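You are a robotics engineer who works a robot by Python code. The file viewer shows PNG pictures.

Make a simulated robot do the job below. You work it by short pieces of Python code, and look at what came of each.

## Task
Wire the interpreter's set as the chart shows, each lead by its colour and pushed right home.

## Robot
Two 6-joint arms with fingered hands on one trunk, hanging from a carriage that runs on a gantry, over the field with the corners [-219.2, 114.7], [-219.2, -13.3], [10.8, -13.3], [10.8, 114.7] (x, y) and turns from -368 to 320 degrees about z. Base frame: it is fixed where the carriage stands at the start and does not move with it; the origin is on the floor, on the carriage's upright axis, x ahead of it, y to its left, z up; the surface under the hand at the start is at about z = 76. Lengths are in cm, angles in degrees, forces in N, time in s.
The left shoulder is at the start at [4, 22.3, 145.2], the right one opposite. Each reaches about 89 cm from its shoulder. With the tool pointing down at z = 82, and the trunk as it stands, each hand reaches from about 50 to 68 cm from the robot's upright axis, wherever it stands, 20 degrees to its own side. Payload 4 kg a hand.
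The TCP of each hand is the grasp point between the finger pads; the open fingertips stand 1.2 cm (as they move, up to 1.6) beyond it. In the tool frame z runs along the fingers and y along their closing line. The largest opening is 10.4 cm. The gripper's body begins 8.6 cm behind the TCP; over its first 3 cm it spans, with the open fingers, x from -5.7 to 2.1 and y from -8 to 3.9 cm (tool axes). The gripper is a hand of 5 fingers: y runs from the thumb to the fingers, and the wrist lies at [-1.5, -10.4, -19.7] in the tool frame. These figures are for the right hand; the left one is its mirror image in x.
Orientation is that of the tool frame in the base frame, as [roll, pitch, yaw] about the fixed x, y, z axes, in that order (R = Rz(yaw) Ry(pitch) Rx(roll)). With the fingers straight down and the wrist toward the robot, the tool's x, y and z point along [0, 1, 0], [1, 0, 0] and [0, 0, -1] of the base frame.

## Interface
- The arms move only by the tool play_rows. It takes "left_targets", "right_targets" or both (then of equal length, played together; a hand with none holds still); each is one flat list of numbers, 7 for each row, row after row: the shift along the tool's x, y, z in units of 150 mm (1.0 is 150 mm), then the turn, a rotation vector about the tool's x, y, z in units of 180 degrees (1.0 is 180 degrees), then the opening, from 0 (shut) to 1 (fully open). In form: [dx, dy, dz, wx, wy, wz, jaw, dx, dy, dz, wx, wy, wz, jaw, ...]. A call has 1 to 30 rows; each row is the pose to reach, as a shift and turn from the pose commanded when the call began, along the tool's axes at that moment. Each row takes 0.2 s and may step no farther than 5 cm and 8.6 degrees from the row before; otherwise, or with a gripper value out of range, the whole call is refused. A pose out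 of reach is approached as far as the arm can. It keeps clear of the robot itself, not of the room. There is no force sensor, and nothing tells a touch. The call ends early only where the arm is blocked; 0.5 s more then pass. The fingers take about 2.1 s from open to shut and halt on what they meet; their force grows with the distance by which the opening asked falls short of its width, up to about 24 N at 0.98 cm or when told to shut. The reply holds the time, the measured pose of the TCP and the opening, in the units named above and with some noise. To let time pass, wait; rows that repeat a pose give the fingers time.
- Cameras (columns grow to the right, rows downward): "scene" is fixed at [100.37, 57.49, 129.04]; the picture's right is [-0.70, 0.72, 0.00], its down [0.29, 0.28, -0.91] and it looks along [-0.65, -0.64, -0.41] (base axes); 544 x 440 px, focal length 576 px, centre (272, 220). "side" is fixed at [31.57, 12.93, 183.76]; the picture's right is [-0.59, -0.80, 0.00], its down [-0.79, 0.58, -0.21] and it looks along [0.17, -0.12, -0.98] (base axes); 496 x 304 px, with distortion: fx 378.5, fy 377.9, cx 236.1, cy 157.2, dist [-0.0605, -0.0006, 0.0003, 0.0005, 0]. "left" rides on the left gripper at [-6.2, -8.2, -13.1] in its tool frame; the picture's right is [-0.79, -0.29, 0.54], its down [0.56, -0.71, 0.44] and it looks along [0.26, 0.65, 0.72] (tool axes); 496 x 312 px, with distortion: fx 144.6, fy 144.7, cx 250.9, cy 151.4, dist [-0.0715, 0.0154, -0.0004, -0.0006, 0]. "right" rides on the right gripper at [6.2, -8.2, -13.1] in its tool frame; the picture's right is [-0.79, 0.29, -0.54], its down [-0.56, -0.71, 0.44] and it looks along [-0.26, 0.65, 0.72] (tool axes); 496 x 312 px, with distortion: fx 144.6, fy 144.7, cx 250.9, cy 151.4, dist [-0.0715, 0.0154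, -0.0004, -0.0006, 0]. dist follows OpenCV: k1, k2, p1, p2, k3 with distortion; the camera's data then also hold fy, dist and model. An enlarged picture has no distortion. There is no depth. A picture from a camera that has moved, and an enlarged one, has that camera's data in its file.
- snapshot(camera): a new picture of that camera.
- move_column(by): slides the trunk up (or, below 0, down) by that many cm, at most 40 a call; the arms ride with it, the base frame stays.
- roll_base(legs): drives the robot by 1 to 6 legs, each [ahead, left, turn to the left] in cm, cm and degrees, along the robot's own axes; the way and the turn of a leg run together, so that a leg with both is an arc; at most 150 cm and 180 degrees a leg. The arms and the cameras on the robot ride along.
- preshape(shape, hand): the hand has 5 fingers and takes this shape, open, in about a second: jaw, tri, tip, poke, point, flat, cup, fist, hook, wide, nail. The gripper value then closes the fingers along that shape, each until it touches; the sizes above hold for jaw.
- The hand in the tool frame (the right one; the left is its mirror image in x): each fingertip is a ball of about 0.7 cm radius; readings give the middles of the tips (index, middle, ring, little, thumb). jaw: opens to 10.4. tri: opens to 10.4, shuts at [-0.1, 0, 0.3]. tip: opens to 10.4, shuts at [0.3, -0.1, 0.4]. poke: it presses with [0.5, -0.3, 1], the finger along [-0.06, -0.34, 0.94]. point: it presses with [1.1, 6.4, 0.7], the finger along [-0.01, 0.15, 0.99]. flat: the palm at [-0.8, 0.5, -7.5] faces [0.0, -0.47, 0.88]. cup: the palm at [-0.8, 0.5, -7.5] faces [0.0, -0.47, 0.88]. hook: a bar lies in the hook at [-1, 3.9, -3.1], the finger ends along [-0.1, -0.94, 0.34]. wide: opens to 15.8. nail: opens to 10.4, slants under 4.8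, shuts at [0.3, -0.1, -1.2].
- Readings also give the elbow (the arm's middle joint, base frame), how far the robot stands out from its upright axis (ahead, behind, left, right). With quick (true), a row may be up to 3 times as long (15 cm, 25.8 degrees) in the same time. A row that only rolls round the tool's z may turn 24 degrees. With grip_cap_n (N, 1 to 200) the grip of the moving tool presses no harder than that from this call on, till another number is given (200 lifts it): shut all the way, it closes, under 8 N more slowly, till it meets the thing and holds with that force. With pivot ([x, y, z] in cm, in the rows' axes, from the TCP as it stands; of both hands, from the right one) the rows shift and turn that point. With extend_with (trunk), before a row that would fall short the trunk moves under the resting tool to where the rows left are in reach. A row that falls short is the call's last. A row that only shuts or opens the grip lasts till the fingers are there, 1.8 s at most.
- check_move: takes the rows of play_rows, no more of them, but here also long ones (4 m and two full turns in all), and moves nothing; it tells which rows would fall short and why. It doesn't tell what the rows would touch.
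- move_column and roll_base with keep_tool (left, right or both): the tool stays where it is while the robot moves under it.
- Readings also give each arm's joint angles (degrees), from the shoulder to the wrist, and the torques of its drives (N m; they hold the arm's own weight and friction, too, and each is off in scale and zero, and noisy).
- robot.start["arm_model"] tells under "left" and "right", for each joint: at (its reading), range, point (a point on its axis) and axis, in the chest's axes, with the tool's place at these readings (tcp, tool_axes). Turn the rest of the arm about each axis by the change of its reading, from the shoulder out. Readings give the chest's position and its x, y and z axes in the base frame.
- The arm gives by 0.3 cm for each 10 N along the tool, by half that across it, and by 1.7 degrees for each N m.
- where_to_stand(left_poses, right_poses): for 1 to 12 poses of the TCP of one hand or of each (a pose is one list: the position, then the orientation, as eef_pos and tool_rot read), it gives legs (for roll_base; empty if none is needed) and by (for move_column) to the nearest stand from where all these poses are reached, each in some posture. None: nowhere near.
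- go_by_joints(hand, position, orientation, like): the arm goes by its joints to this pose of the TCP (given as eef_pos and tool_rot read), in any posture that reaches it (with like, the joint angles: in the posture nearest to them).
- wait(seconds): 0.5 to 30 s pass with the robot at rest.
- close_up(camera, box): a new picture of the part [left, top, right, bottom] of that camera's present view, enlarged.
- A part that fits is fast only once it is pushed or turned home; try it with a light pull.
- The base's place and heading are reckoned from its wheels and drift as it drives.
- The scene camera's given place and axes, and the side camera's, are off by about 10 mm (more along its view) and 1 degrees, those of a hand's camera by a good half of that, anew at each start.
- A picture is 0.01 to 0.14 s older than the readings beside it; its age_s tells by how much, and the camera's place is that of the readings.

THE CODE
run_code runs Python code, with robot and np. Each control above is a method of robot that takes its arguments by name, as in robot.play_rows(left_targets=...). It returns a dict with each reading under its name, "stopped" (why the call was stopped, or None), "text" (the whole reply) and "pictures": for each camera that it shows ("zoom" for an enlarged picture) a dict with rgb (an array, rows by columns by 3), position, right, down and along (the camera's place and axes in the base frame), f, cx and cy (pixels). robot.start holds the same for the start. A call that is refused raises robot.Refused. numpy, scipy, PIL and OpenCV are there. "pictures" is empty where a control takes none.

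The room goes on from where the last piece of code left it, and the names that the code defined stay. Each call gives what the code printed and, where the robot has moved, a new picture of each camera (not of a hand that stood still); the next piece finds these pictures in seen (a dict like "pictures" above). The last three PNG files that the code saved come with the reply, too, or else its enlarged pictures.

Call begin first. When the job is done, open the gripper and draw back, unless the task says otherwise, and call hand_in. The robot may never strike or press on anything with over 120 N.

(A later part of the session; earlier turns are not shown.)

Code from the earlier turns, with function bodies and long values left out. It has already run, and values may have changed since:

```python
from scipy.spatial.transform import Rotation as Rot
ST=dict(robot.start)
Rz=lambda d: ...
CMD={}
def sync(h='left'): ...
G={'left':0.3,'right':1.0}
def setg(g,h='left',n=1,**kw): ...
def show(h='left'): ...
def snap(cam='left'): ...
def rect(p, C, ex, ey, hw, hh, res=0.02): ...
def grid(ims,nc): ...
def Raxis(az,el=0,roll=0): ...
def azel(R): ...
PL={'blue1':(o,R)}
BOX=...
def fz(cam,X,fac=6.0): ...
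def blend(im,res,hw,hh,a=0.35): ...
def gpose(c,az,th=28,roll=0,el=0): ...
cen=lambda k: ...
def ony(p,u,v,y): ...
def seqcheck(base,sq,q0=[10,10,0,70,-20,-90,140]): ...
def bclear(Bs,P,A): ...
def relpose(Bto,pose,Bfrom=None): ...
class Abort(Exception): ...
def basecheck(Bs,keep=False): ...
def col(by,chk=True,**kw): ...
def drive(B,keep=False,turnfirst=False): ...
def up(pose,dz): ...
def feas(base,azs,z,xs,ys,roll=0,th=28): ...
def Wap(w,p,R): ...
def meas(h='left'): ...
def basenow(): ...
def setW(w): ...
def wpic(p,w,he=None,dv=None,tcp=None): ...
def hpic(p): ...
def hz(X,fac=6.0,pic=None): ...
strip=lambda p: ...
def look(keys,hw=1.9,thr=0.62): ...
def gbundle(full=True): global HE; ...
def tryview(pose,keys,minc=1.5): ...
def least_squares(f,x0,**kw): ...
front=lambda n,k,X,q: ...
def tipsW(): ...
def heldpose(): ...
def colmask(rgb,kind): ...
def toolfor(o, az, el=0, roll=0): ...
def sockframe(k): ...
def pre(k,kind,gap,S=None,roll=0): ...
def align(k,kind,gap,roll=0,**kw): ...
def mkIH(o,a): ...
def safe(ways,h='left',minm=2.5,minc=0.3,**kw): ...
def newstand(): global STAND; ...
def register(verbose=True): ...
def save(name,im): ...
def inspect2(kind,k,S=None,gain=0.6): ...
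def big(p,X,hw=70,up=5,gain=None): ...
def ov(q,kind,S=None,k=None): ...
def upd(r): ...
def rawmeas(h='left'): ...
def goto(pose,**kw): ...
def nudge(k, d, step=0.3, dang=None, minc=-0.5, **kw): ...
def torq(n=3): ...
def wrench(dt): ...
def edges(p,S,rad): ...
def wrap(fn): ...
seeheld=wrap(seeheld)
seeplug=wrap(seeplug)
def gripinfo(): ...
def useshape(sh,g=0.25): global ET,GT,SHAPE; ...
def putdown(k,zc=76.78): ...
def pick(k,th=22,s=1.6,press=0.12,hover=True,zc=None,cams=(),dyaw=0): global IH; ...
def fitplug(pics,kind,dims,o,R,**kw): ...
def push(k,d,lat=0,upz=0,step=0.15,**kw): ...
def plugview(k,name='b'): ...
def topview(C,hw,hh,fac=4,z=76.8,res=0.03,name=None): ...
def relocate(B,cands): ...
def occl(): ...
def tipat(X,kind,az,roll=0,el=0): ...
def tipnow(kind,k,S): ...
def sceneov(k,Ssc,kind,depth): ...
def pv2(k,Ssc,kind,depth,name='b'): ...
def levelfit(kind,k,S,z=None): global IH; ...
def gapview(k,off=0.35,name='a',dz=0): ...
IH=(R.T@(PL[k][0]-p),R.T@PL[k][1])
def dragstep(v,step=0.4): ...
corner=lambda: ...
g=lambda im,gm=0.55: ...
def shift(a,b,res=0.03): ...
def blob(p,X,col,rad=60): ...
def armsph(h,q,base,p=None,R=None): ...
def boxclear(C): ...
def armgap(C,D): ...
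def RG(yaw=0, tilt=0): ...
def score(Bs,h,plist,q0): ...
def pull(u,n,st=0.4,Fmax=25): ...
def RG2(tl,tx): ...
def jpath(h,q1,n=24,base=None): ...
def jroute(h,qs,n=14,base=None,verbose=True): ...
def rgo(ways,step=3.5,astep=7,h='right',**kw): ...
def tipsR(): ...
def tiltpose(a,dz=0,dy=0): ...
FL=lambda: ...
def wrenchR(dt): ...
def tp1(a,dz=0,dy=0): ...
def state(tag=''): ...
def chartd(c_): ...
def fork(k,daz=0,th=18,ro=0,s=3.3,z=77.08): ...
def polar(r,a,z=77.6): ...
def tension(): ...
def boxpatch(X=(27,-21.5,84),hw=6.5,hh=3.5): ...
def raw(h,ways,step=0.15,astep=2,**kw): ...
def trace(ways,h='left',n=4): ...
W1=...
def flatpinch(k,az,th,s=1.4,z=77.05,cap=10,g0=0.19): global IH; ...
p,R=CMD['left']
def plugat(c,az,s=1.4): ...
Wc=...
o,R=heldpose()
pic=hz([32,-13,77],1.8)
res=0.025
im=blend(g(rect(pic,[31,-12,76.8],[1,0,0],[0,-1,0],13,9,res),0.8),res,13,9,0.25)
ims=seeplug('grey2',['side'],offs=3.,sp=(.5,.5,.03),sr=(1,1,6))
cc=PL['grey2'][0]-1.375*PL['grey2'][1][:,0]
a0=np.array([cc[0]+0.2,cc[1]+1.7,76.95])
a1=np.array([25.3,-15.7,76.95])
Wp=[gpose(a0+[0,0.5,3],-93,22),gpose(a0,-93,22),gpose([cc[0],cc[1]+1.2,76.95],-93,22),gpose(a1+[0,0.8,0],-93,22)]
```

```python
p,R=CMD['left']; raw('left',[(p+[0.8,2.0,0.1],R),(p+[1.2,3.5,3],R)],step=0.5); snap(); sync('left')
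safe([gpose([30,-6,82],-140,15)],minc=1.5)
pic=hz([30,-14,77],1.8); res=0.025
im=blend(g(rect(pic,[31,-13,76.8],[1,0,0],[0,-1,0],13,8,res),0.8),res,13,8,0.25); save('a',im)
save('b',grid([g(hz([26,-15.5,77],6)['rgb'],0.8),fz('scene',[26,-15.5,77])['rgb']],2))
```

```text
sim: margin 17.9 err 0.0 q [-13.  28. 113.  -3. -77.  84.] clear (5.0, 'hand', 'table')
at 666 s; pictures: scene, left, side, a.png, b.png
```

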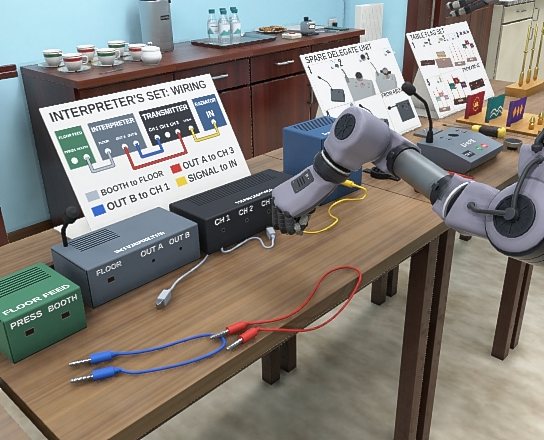

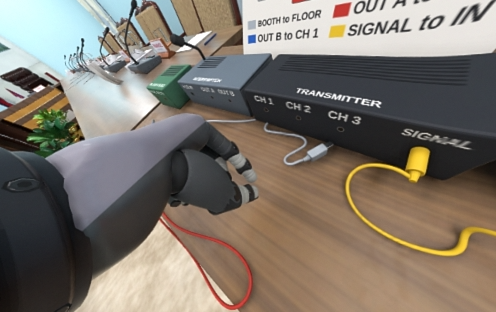

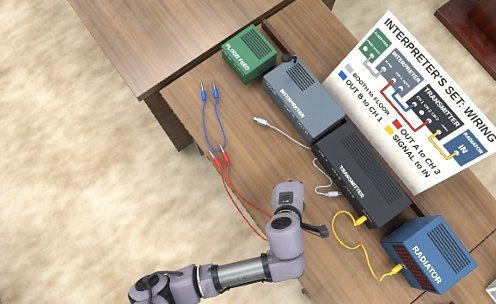

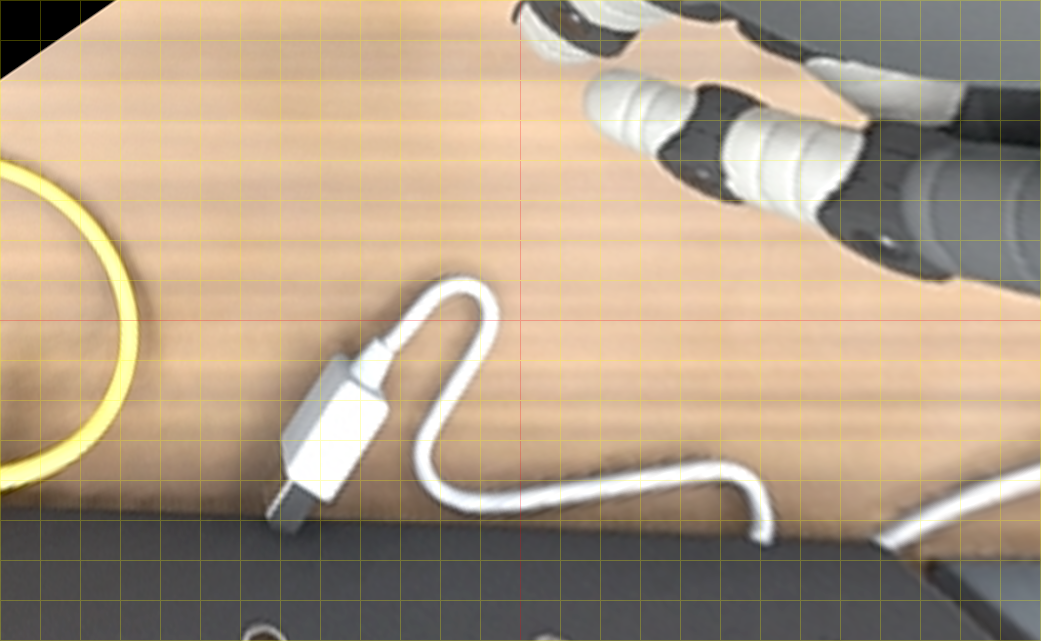

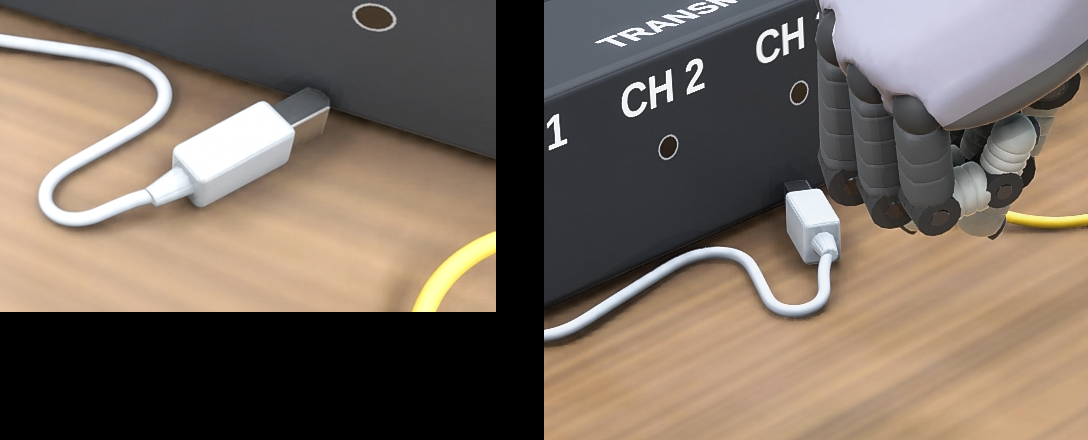

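```python
PL['grey2']=(np.array([25.7,-16.7,76.95]),Raxis(-124))
ims=seeplug('grey2',['side'],offs=3.,sp=(.5,.5,.03),sr=(1,1,6)); save('b',grid(ims,2))
BOX['trans']=([12,-31.5,70],[40.5,-18.0,84.2])
cc=PL['grey2'][0]-1.8*PL['grey2'][1][:,0]; cc[2]=77.05; az=azel(PL['grey2'][1])[0]
for d,th in ((0,25),(8,25),(12,28)):
    trace([gpose(cc+[0,0,2.2],az+d,th),gpose(cc,az+d,th)])
```

```text
fit score 103 [75, 47] | grey2 [ 25.52 -16.64  76.95] (-123.0, -0.5) moved [-0.18  0.06 -0.  ]
err 0.0 min [ -8.  13.  88. -18. -76.  85.] max [  4.  24. 108.  -6. -68.  97.] step 6 (1.5, 'hand', 'trans')
err 0.0 min [ -9.  11.  86. -23. -77.  86.] max [  6.  24. 109.  -7. -72. 104.] step 5 (1.6, 'hand', 'table')
err 0.0 min [-10.  10.  86. -25. -77.  86.] max [  5.  24. 109.  -7. -71. 110.] step 5 (1.2, 'hand', 'table')
at 666 s; pictures: b.png
```

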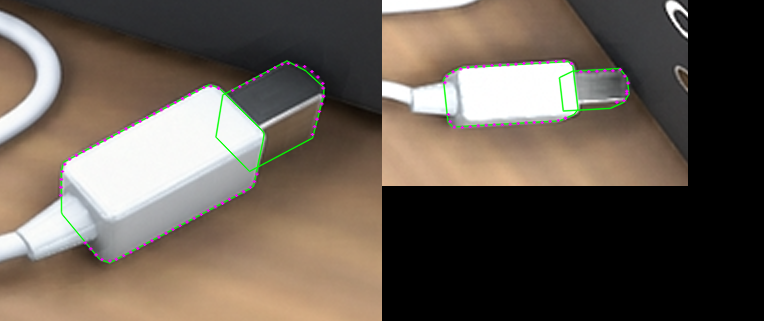

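```python
c=flatpinch('grey2',az+3,24,s=1.9,g0=0.16)
p,R=CMD['left']; safe([(p+[0.3,0.6,1.0],R)],step=0.4); ims=seeheld('grey',[],sr=(3,3,6)); gripinfo()
def faceY(x): return -18.05-0.05*(x-26)   # foot of the transmitter's front
def tongueat(x,gap,az,z): return tipat([x,faceY(x)+gap,z],'grey',az)
Wc=[plugat([28,-10,78.2],-120),plugat([33,-5.5,78.2],-115),plugat([40,-5.5,78.2],-125),plugat([39,-10,78.2],-130),tongueat(33,1.6,-135,77.8),tongueat(32.2,0.65,-135,77.4)]
trace(Wc); safe(Wc,step=1.2,astep=5,minc=0.2)
ims+=seeheld('grey',[],sr=(3,3,6)); gripinfo(); o,R=heldpose(); print(o,azel(R))
pic=hz([35,-15,77],2.2); res=0.02
im=blend(g(rect(pic,[35,-14,76.6],[1,0,0],[0,-1,0],9,6,res),0.8),res,9,6,0.25); save('a',im); save('b',grid(ims,2))
```

```text
sim: margin 23.1 err 0.0 q [  5.  13.  91. -19. -74.  97.] clear (1.7, 'hand', 'trans')
sim: margin 23.1 err 0.0 q [  5.  13.  91. -19. -74.  97.] clear (1.7, 'hand', 'trans')
sim: margin 22.4 err 0.0 q [  5.  12.  87. -20. -70.  99.] clear (1.7, 'hand', 'trans')
pinch 0.75 [[ 27.62 -15.35  77.04]
 [ 25.66 -14.13  77.1 ]]
sim: margin 23.2 err 0.0 q [  4.  13.  90. -19. -72.  98.] clear (2.3, 'hand', 'trans')
fit score 59 [83] | held [ 25.86 -15.8   77.92] (-127.3, -3.6) change [-0.12 -0.18 -0.05] in tool [-1.96 -0.68  1.34] [-0.82 -0.35  0.46] sd [0.01 0.02 0.05 0.58 0.93 0.43] offs []
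gap 0.75 tip dist 2.31 s -2.19 -1.99 radial 1.08 1.22 tips above axis 0.05 lean 27.3
err 0.0 min [-24.  14.  87. -21. -76.  96.] max [ -1.  41. 105.   1. -59. 122.] step 6 (1.2, 'hand', 'trans')
sim: margin 23.7 err 0.0 q [ -1.  28.  87.  -2. -59.  96.] clear (1.2, 'hand', 'trans')
fit score 69 [93] | held [ 33.25 -16.74  77.53] (-132.5, 1.5) change [0.04 0.1  0.03] in tool [-2.05 -0.61  1.33] [-0.84 -0.31  0.44] sd [0.01 0.02 0.04 0.53 0.8  0.37] offs []
gap 0.74 tip dist 2.29 s -2.19 -2.04 radial 1.08 1.21 tips above axis 0.08 lean 25.9
[ 33.25 -16.74  77.53] (-132.5, 1.5)
at 679 s; pictures: scene, left, side, a.png, b.png
```

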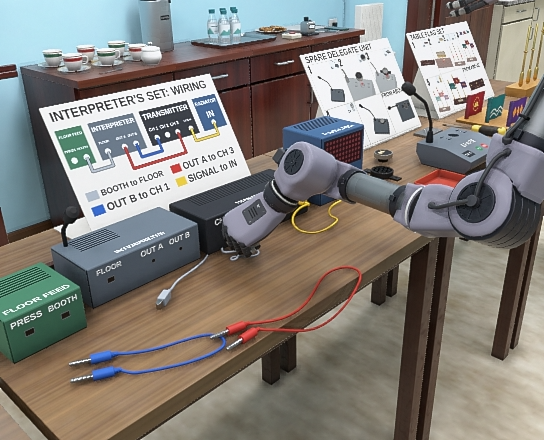

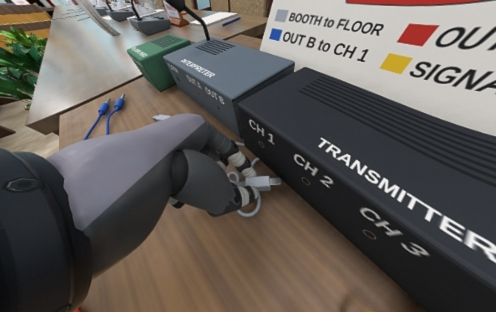

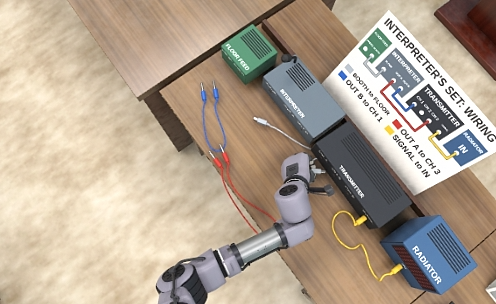

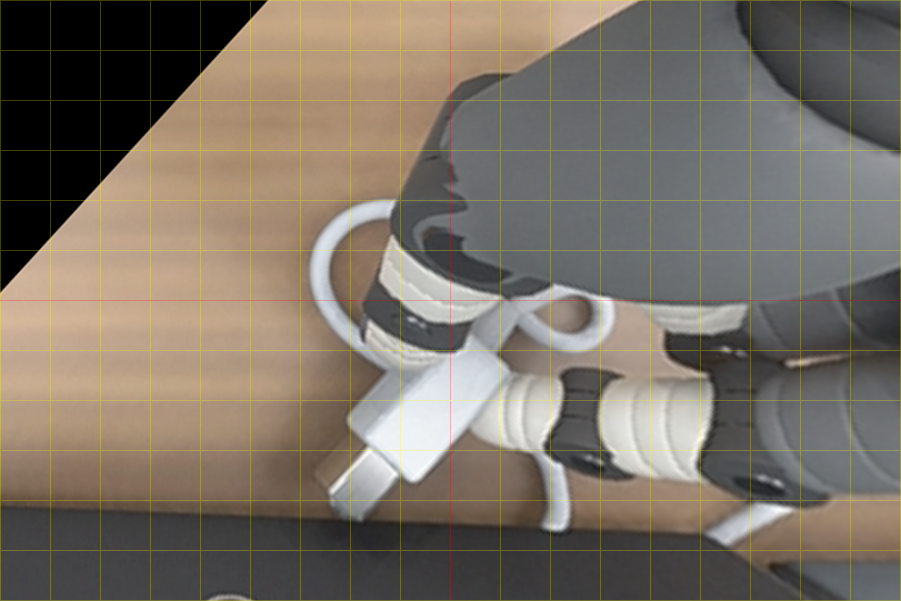

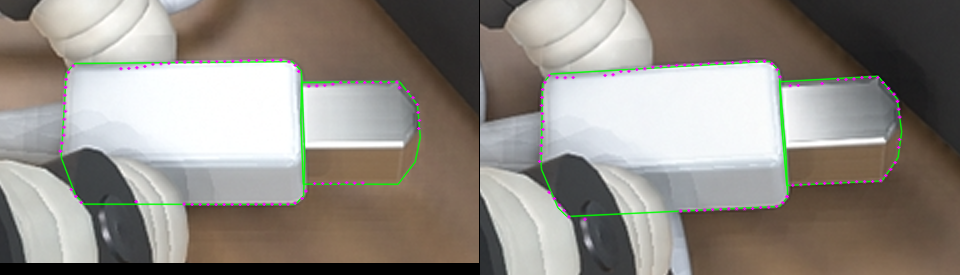

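```python
safe([tongueat(28.8,0.6,-135,77.5),tongueat(28.8,0.5,-135,77.0)],step=0.6,minc=0.2)
pic=hz([33,-15,77],2.2); ims=[blend(g(rect(pic,[34,-14,76.6],[1,0,0],[0,-1,0],8,6,res),0.8),res,8,6,0.25)]
safe([tongueat(31.6,0.42,-135,77.0)],step=0.4,minc=0.2)
pic=hz([33,-15,77],2.2); ims.append(blend(g(rect(pic,[34,-14,76.6],[1,0,0],[0,-1,0],8,6,res),0.8),res,8,6,0.25))
seeheld('grey',[],sr=(3,3,6)); gripinfo()
save('a',grid(ims,2)); save('b',fz('scene',[34,-15,77])['rgb'])
```

```text
sim: margin 32.9 err 0.01 q [  1.  23.  88.  -5. -61.  92.] clear (1.0, 'hand', 'trans')
sim: margin 36.8 err 0.0 q [  0.  27.  87.  -2. -59.  92.] clear (0.8, 'hand', 'trans')
fit score 50 [89] | held [ 32.62 -16.54  76.9 ] (-137.3, -2.9) change [-0.13 -0.09 -0.27] in tool [-1.79 -0.62  1.51] [-0.81 -0.34  0.48] sd [0.01 0.02 0.05 0.65 0.96 0.43] offs []
gap 0.7 tip dist 2.27 s -1.97 -1.96 radial 1.1 1.22 tips above axis 0.23 lean 28.7
at 683 s; pictures: scene, left, side, a.png, b.png
```

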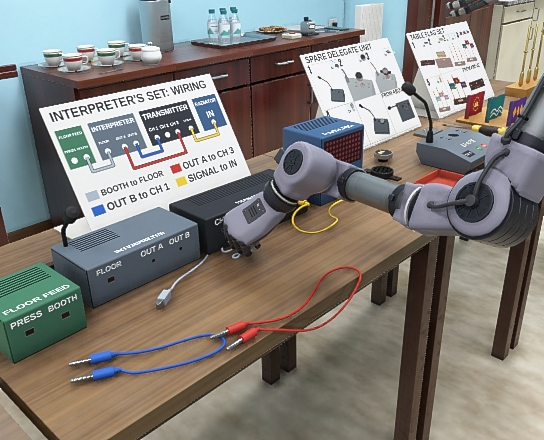

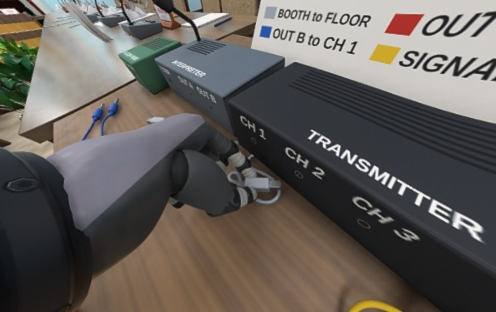

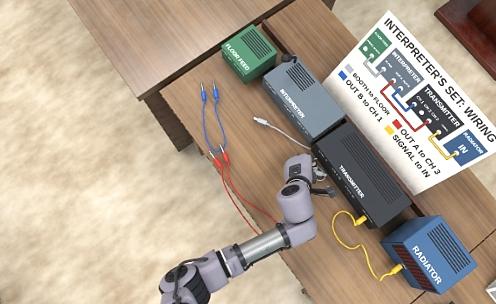

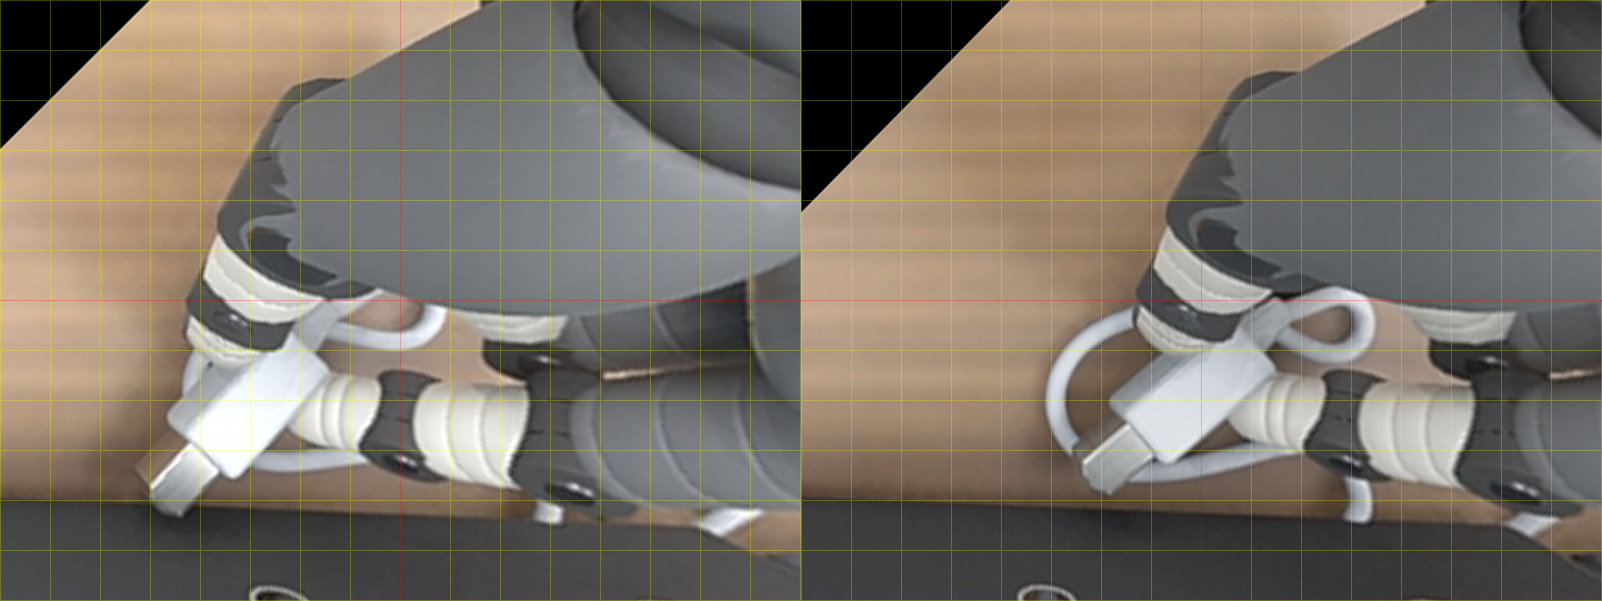

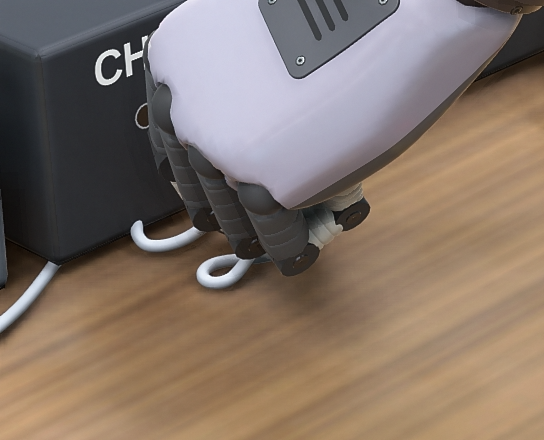

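```python
setg(0.15,n=2,grip_cap_n=200); p,R=CMD['left']; safe([(p+[0.3,0.8,2.5],R),(p+[2,6,5],R)],step=0.8,minc=0.2)
o=np.array([32.6,-16.55,76.95]); PL['grey2']=(o,Raxis(-137))
ims=seeplug('grey2',['scene','side'],offs=3.,sp=(.4,.4,.1),sr=(3,3,6)); save('b',grid(ims,3))
pic=hz([35,-15,77],2.2); save('a',blend(g(rect(pic,[35,-14,76.6],[1,0,0],[0,-1,0],9,6,res),0.8),res,9,6,0.25))
def LG(yaw=-183,tl=0,tx=0):   # left hand down, thumb toward the front; tl>0 leans the wrist to -x, tx>0 raises the thumb side
    return Rz(yaw+180)@Rot.from_euler('yx',[-tl,tx],degrees=True).as_matrix()@np.array([[1,0,0],[0,-1,0],[0,0,-1.]])
for tl,tx in ((15,0),(15,-8),(20,-8)):
    R_=LG(-183,tl,tx); print(R_[:,2],end=' '); trace([(np.array([36,-15,91.]),R_),(np.array([35.5,-24.5,88.]),R_),(np.array([35.5,-24.5,81.5]),R_)])
```

```text
sim: margin 38.7 err 0.0 q [-16.  40. 105.   5. -64. 104.] clear (1.6, 'hand', 'trans')
fit score 128 [80, 42, 47] | grey2 [ 32.4  -16.72  77.09] (-130.4, -0.4) moved [-0.2  -0.17  0.14]
[ 0.26 -0.01 -0.97] err 0.0 min [-15.  26.  68.   6. -73.  -2.] max [ 25.  44. 106.  20. -56.  98.] step 8 (-0.1, 'thumb', 'trans')
[ 0.25 -0.15 -0.96] err 0.01 min [-15.  26.  72.   5. -64.   4.] max [ 18.  45. 108.  15. -48.  98.] step 7 (-0.7, 'thumb', 'trans')
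[ 0.33 -0.15 -0.93] err 0.0 min [-15.  24.  71.  -0. -65.   4.] max [ 19.  41. 107.   8. -47.  98.] step 7 (-0.8, 'thumb', 'trans')
at 688 s; pictures: scene, left, side, b.png, a.png
```

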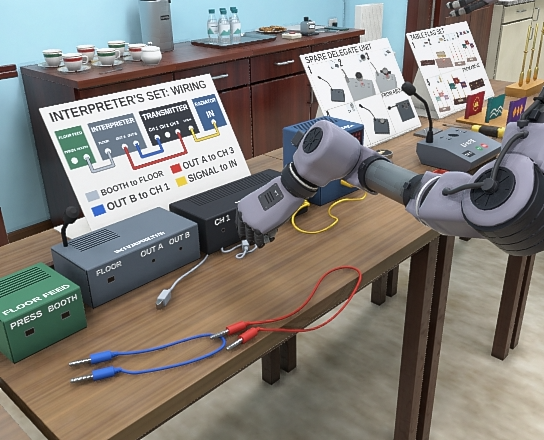

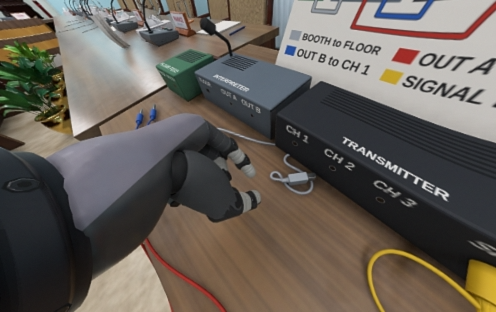

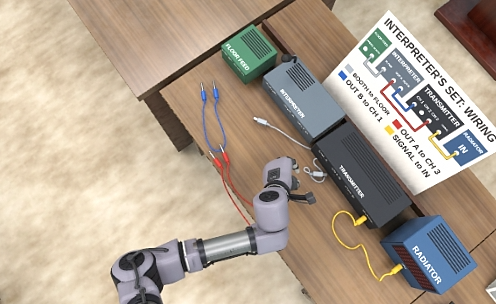

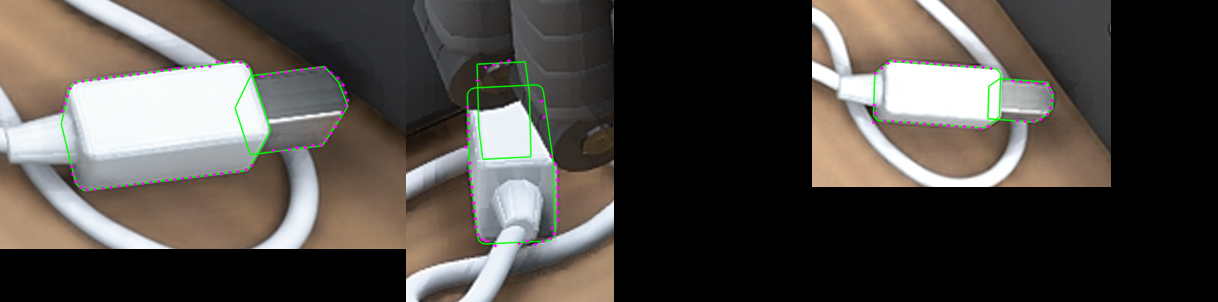

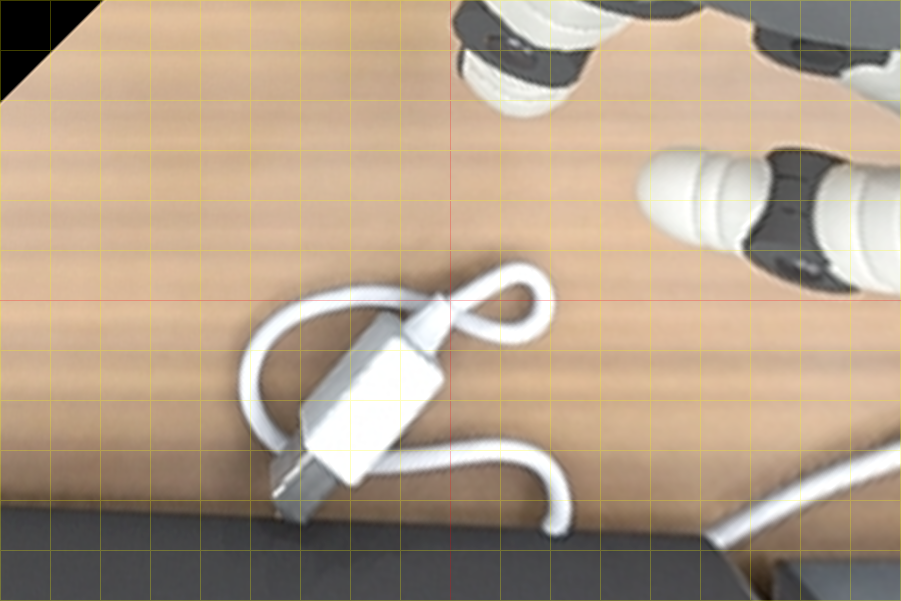

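```python
R_=LG(-183,12,-3)
safe([gpose([36,-10,90],-150,5),(np.array([35.6,-16,92.]),R_)],minc=2)
upd(robot.preshape(shape='wide',hand='left')); G['left']=1.0; SHAPE='wide'; setg(0.9,n=2,grip_cap_n=200); snap(); sync('left')
def tipsL():
    p,R=meas(); return p+np.array(ST['left_fingertips'])@R.T
safe([(np.array([35.6,-24.2,88.]),R_),(np.array([35.6,-24.2,85.]),R_)],minc=1,step=1.5); snap(); print(tipsL())
raw('left',[(np.array([35.6,-24.2,81.3]),R_)],step=0.6); snap(); print('lag',meas()[0]-CMD['left'][0],tipsL())
T0=np.array(ST['left_joint torques'])
setg(0.0,n=4,grip_cap_n=30); snap(); print(ST['left_finger_gap'],'lag',meas()[0]-CMD['left'][0],tipsL(),FL())
X=np.array([35,-20,80]); save('a',grid([g(fz('scene',X,5)['rgb'],0.7),fz('side',X,3)['rgb'],g(hz(X,2)['rgb'],0.7)],2))
```

```text
sim: margin 30.8 err 0.0 q [  3.  45. 105.  23. -69.  18.] clear (7.3, 'hand', 'trans')
sim: margin 39.4 err 0.0 q [ 21.  29.  76.  15. -59.   1.] clear (3.2, 'thumb', 'trans')
[[ 33.77 -31.93  85.86]
 [ 36.   -32.01  86.21]
 [ 38.12 -32.08  87.07]
 [ 40.32 -31.33  89.38]
 [ 35.72 -16.48  85.34]]
lag [ 0.09 -0.33  0.78] [[ 33.83 -32.18  83.05]
 [ 36.06 -32.27  83.41]
 [ 38.17 -32.34  84.27]
 [ 40.37 -31.63  86.6 ]
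 [ 35.86 -16.06  83.15]]
14.27 lag [ 0.14 -0.17  0.21] [[ 34.05 -31.34  82.23]
 [ 36.34 -31.16  82.1 ]
 [ 38.49 -31.25  83.02]
 [ 40.44 -30.46  85.15]
 [ 35.98 -15.87  82.49]] [-1.45  1.15  7.89]
at 698 s; pictures: scene, left, side, a.png
```

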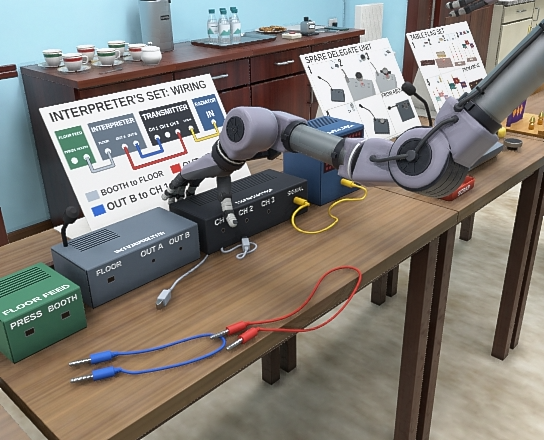

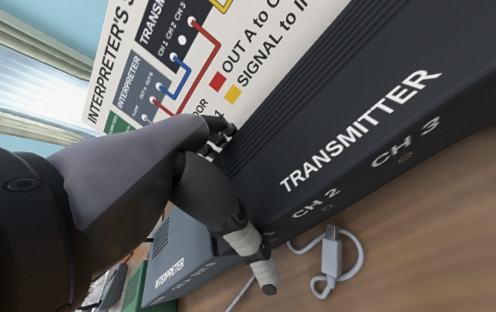

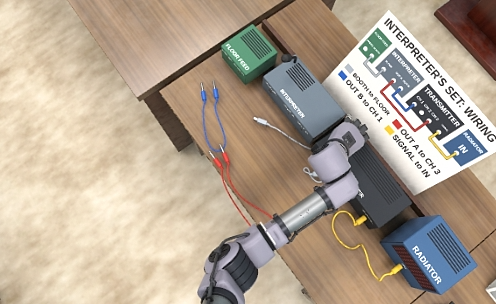

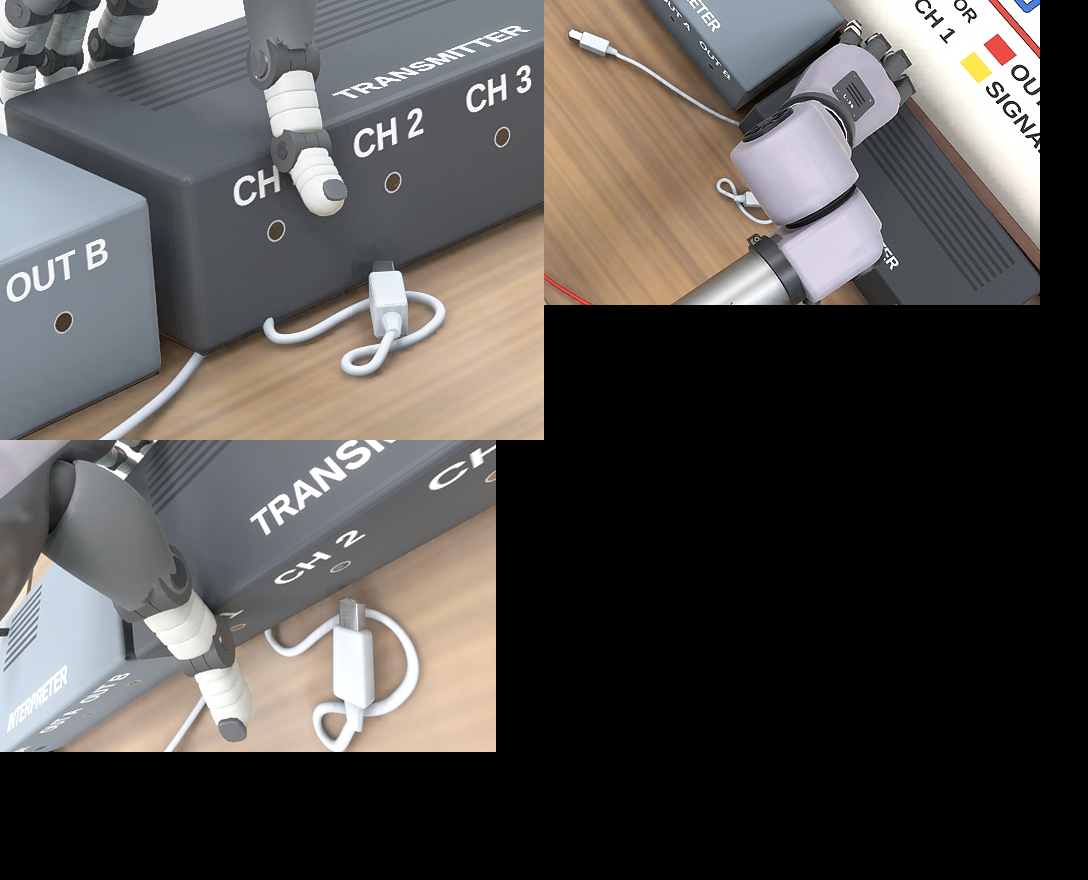

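```python
setg(1.0,n=3,grip_cap_n=200); R_=LG(-183,10,1)
raw('left',[(np.array([35.6,-24.0,82.3]),R_),(np.array([35.6,-23.1,82.0]),R_),(np.array([35.6,-23.1,81.0]),R_)],step=0.4); snap(); print('lag',meas()[0]-CMD['left'][0],tipsL())
T0=np.array(ST['left_joint torques'])
setg(0.0,n=5,grip_cap_n=30); snap(); print(ST['left_finger_gap'],'lag',meas()[0]-CMD['left'][0],tipsL(),FL())
X=np.array([35,-20,80]); save('a',grid([g(fz('scene',X,5)['rgb'],0.7),g(hz(X,2)['rgb'],0.7)],2))
```

```text
lag [ 0.05 -0.04 -0.11] [[ 33.55 -31.57  82.18]
 [ 35.91 -31.82  82.53]
 [ 38.16 -31.82  83.16]
 [ 40.43 -31.34  85.75]
 [ 35.74 -14.65  82.59]]
14.07 lag [ 0.13 -0.17  0.15] [[ 33.78 -31.18  82.07]
 [ 36.25 -30.93  81.94]
 [ 38.33 -31.15  82.69]
 [ 40.52 -30.24  84.67]
 [ 36.   -16.29  81.7 ]] [ 0.45  1.27 -3.47]
at 705 s; pictures: scene, left, side, a.png
```

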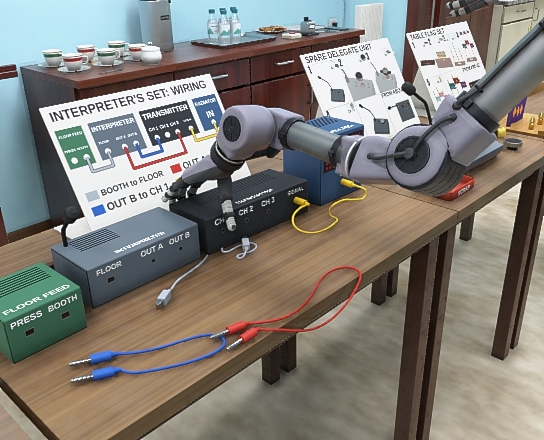

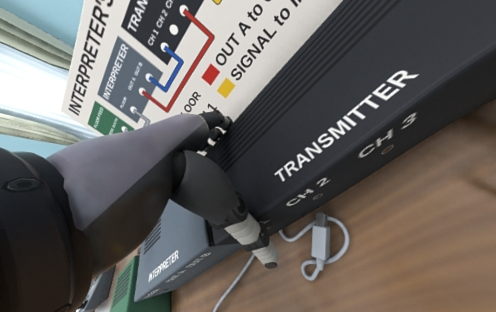

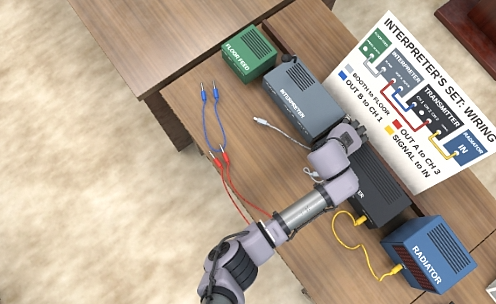

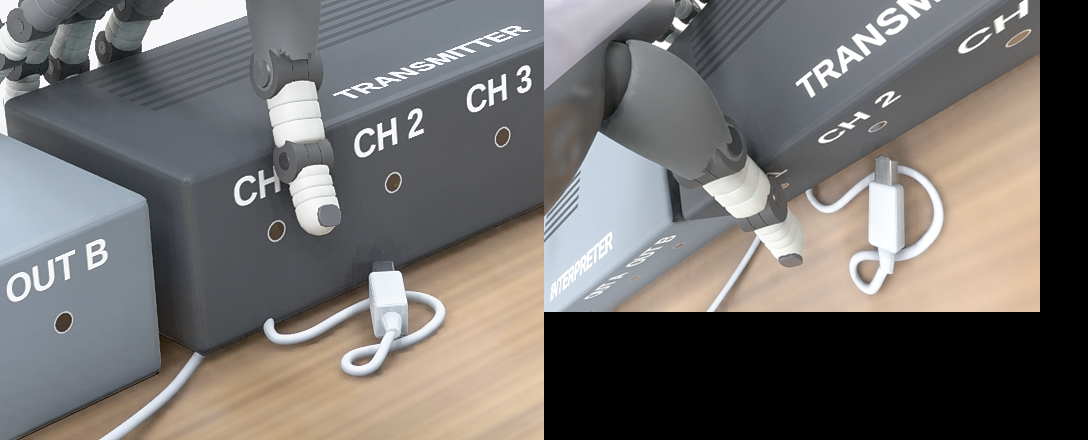

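```python
setg(1.0,n=3,grip_cap_n=200); R_=LG(-183,10,-8)
raw('left',[(np.array([35.6,-23.3,82.4]),LG(-183,10,-3)),(np.array([35.6,-23.75,82.3]),R_),(np.array([35.6,-23.75,81.8]),R_)],step=0.4); snap(); print('lag',meas()[0]-CMD['left'][0],tipsL())
T0=np.array(ST['left_joint torques'])
setg(0.0,n=5,grip_cap_n=30); snap(); print(ST['left_finger_gap'],'lag',meas()[0]-CMD['left'][0],tipsL(),FL())
X=np.array([35,-20,80]); ims=[g(fz('scene',X,5)['rgb'],0.7),g(hz(X,2)['rgb'],0.7)]
save('a',grid(ims,2))
```

```text
lag [ 0.04 -0.3  -0.1 ] [[ 33.47 -32.24  84.2 ]
 [ 35.83 -32.31  84.6 ]
 [ 38.24 -32.39  85.45]
 [ 40.46 -31.26  87.6 ]
 [ 35.79 -15.42  81.89]]
12.94 lag [-0.01 -0.31  0.15] [[ 33.95 -30.93  83.27]
 [ 36.11 -31.05  83.41]
 [ 38.31 -30.44  83.82]
 [ 40.41 -29.68  85.83]
 [ 35.99 -17.1   81.12]] [ 1.63  2.4  -6.  ]
at 711 s; pictures: scene, left, side, a.png
```

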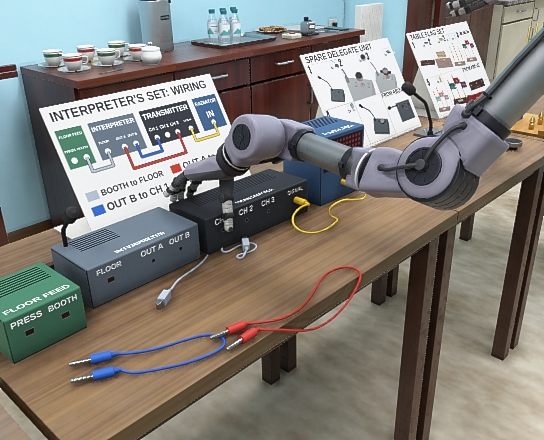

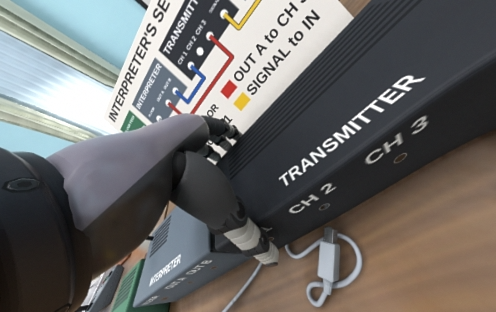

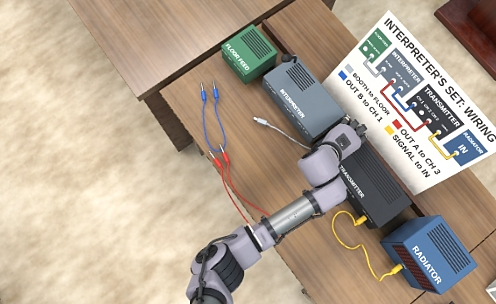

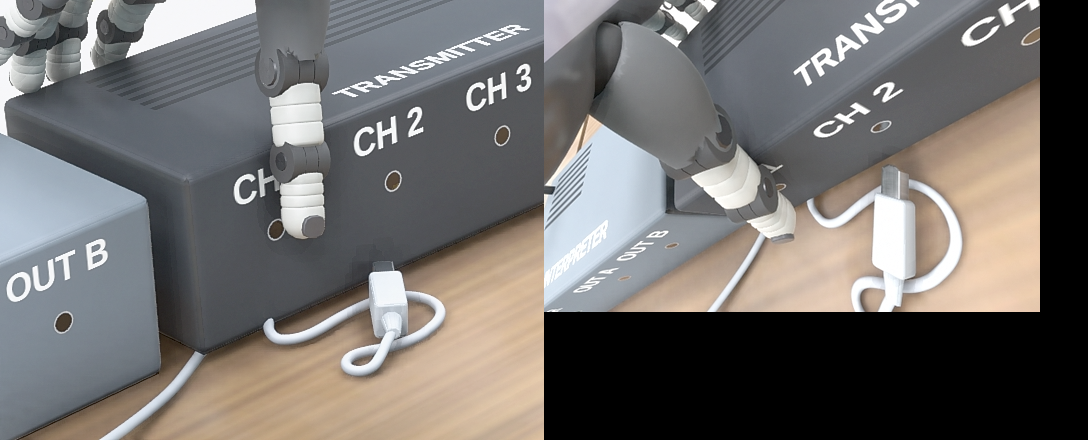

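```python
setg(1.0,n=3,grip_cap_n=200); R_=LG(-183,9,-4.5)
raw('left',[(np.array([35.6,-22.9,82.0]),LG(-183,9,-6)),(np.array([35.6,-22.85,81.5]),R_)],step=0.3); snap(); print('lag',meas()[0]-CMD['left'][0],tipsL()[[0,1,4]])
T0=np.array(ST['left_joint torques'])
setg(0.0,n=5,grip_cap_n=30); snap(); print(ST['left_finger_gap'],'lag',meas()[0]-CMD['left'][0],tipsL(),FL())
PB0=(CMD['left'][0].copy(),CMD['left'][1].copy())
ims=[g(fz('scene',X,5)['rgb'],0.7)]
for dz in (0.5,0.9,1.3):
    raw('left',[(PB0[0]+[0,0,dz],PB0[1])],step=0.2); snap(); print(dz,ST['left_finger_gap'],'lag',meas()[0]-CMD['left'][0],tipsL()[[0,1,4]].ravel(),FL())
    ims.append(g(fz('scene',X,5)['rgb'],0.7))
save('a',grid(ims,2))
```

```text
lag [ 0.01 -0.02 -0.05] [[ 33.56 -31.09  83.57]
 [ 35.98 -31.32  83.85]
 [ 35.87 -14.24  82.13]]
14.24 lag [-0.02 -0.19  0.12] [[ 33.65 -30.86  83.36]
 [ 35.94 -30.9   83.56]
 [ 38.32 -30.79  84.02]
 [ 40.51 -29.81  85.89]
 [ 35.95 -16.8   81.07]] [ 0.56  2.36 -2.91]
0.5 14.23 lag [-0.01 -0.17 -0.3 ] [ 33.65 -30.85  83.43  35.94 -30.89  83.63  36.02 -16.71  81.14] [2.68 1.76 2.22]
0.9 14.18 lag [ 0.01 -0.07 -0.34] [ 33.74 -30.59  83.7   35.99 -30.68  83.77  35.91 -16.83  81.42] [4.42 0.88 2.87]
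1.3 13.81 lag [-0.1  -0.15 -0.4 ] [ 33.61 -30.59  83.83  35.92 -30.64  83.93  35.8  -17.18  81.84] [3.07 4.31 4.32]
at 720 s; pictures: scene, left, side, a.png
```

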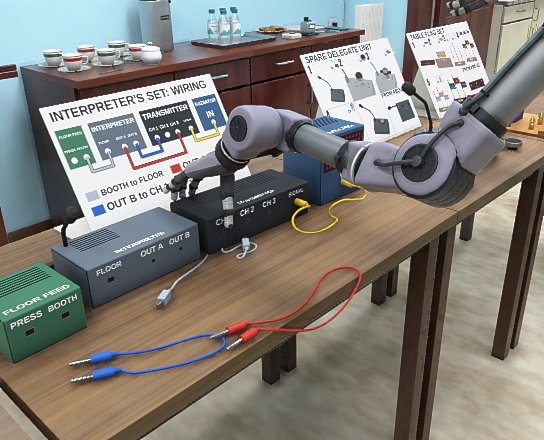

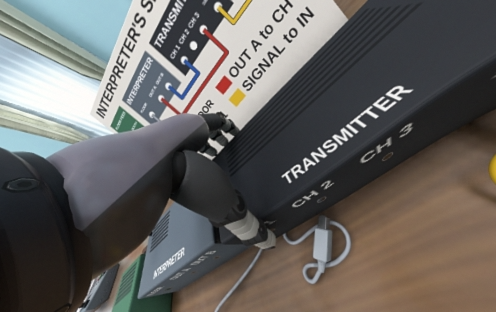

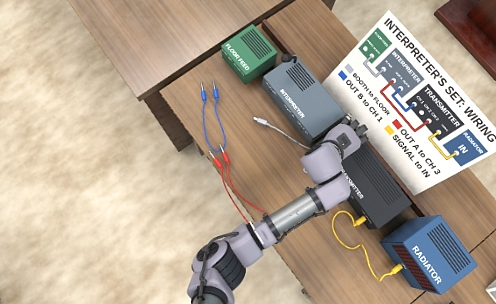

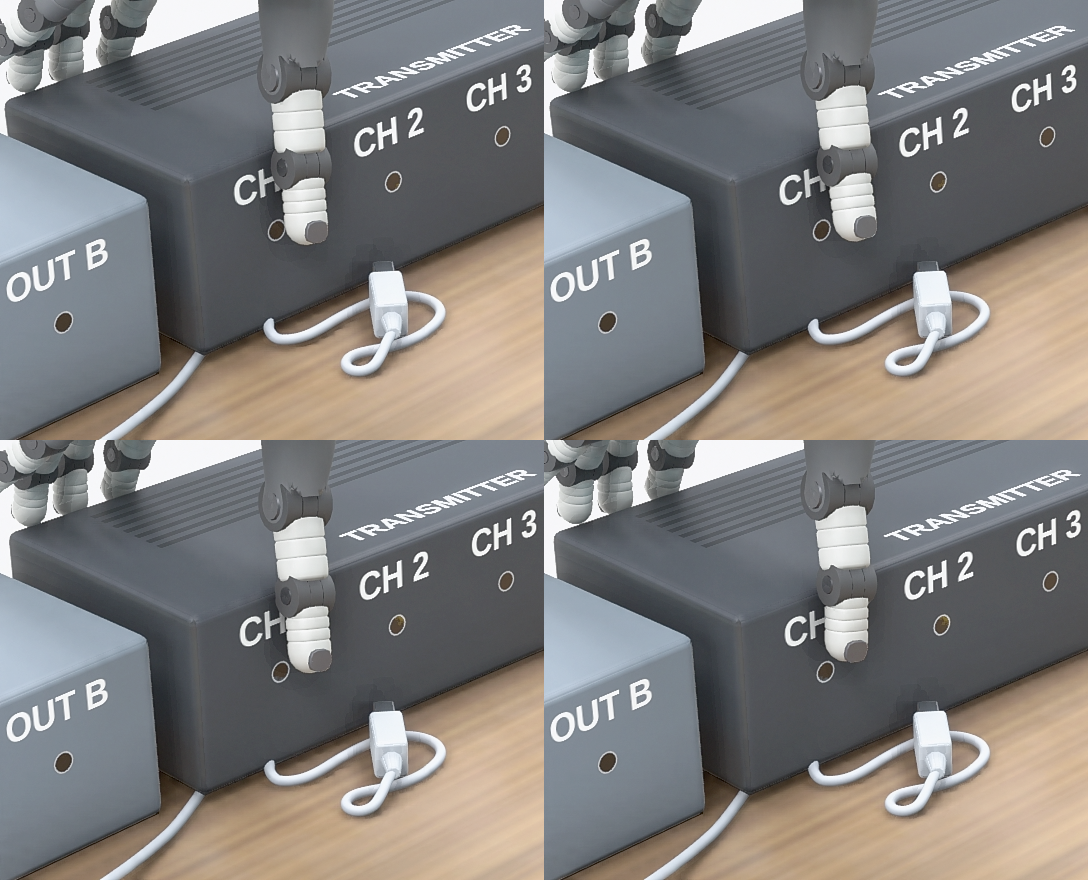

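```python
PB1=(CMD['left'][0].copy(),CMD['left'][1].copy()); pv=np.array([35.6,-18.3,83.9])
def rollpose(P,pv,a,d=(0,0,0)):
    D=Rot.from_rotvec(np.radians(a)*np.array([np.cos(np.radians(-3)),np.sin(np.radians(-3)),0])).as_matrix(); return (pv+D@(P[0]-pv)+np.array(d,float),D@P[1])
ims=[]
for a,dy,dz in ((1.5,-0.5,-0.1),(4,-0.8,-0.2),(7,-0.9,-0.3)):
    raw('left',[rollpose(PB1,pv,a,(0,dy,dz))],step=0.2,astep=0.8); snap(); print(a,ST['left_finger_gap'],'lag',meas()[0]-CMD['left'][0],tipsL()[[0,1,4]].ravel(),FL(),ST['left_fingertips'][4])
    ims.append(g(fz('scene',X,5)['rgb'],0.7))
ims.append(g(hz(X,2)['rgb'],0.7)); save('a',grid(ims,2))
```

```text
1.5 12.94 lag [-0.07 -0.19 -0.06] [ 33.65 -30.69  83.5   36.03 -30.71  83.65  35.84 -17.9   82.06] [ 4.02 -1.07 -1.61] [-0.02, -5.64, 0.11]
4 12.92 lag [ 0.04 -0.31  0.1 ] [ 33.85 -31.03  83.2   36.11 -31.11  83.26  35.96 -18.13  82.16] [ 2.15 -1.23 -5.11] [-0.01, -5.75, 0.01]
7 13.09 lag [ 0.16 -0.16  0.11] [ 33.89 -30.94  82.5   36.26 -31.03  82.73  35.99 -18.03  82.17] [ 1.16 -5.11 -7.01] [-0.09, -5.72, 0.01]
at 724 s; pictures: scene, left, side, a.png
```

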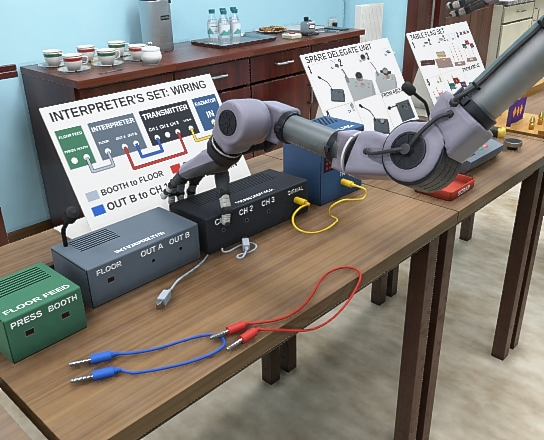

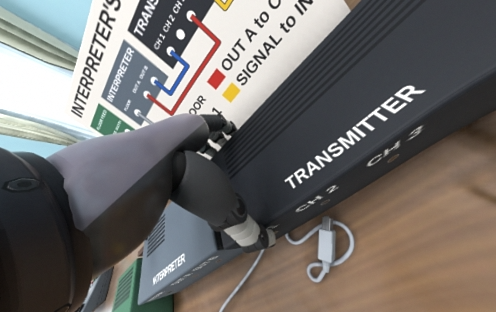

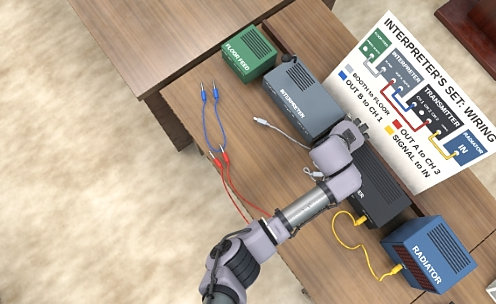

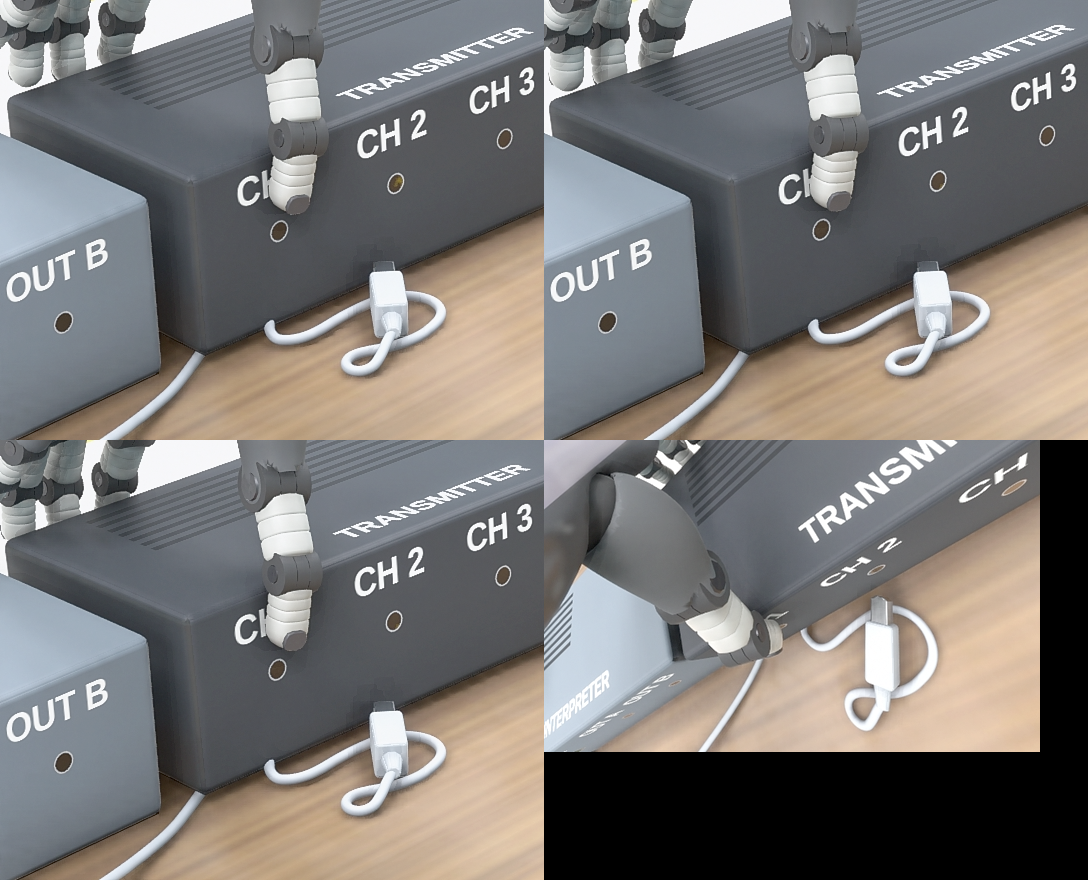

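```python
import inspect
snap('left'); 
p=robot.snapshot(camera='scene')
show()
print(np.round(FL(),1)); print(np.round(tipsL(),2))
print(np.round(CMD['left'][0],2) if isinstance(CMD['left'],(tuple,list)) else CMD['left'])
z1=fz('scene',[33,-19,79],4.0)
z2=fz('side',[33,-19,79],3.0)
print(type(z1), z1.keys() if isinstance(z1,dict) else None)
from PIL import Image
save('a.png',z1['rgb']); save('b.png',z2['rgb']); save('c.png',p['pictures']['scene']['rgb'])
```

```text
left pos [ 35.77 -23.74  82.07] rpy [-178.8, -9.2, -3.3] dcmd [ 0.16 -0.16  0.11] gap 13.09 q [23.7, 28.8, 0.0, 69.4, 18.3, -59.5, -2.1] chest [  -5.84   44.21 -102.05  127.35]
[ 1.2 -5.1 -7. ]
[[ 33.89 -30.94  82.5 ]
 [ 36.26 -31.03  82.73]
 [ 38.38 -31.11  83.39]
 [ 40.58 -30.53  85.31]
 [ 35.99 -18.03  82.17]]
[ 35.61 -23.58  81.95]
<class 'dict'> dict_keys(['position', 'right', 'down', 'along', 'f', 'cx', 'cy', 'age_s', 'rgb'])
at 724 s; pictures: a.png.png, b.png.png, c.png.png
```

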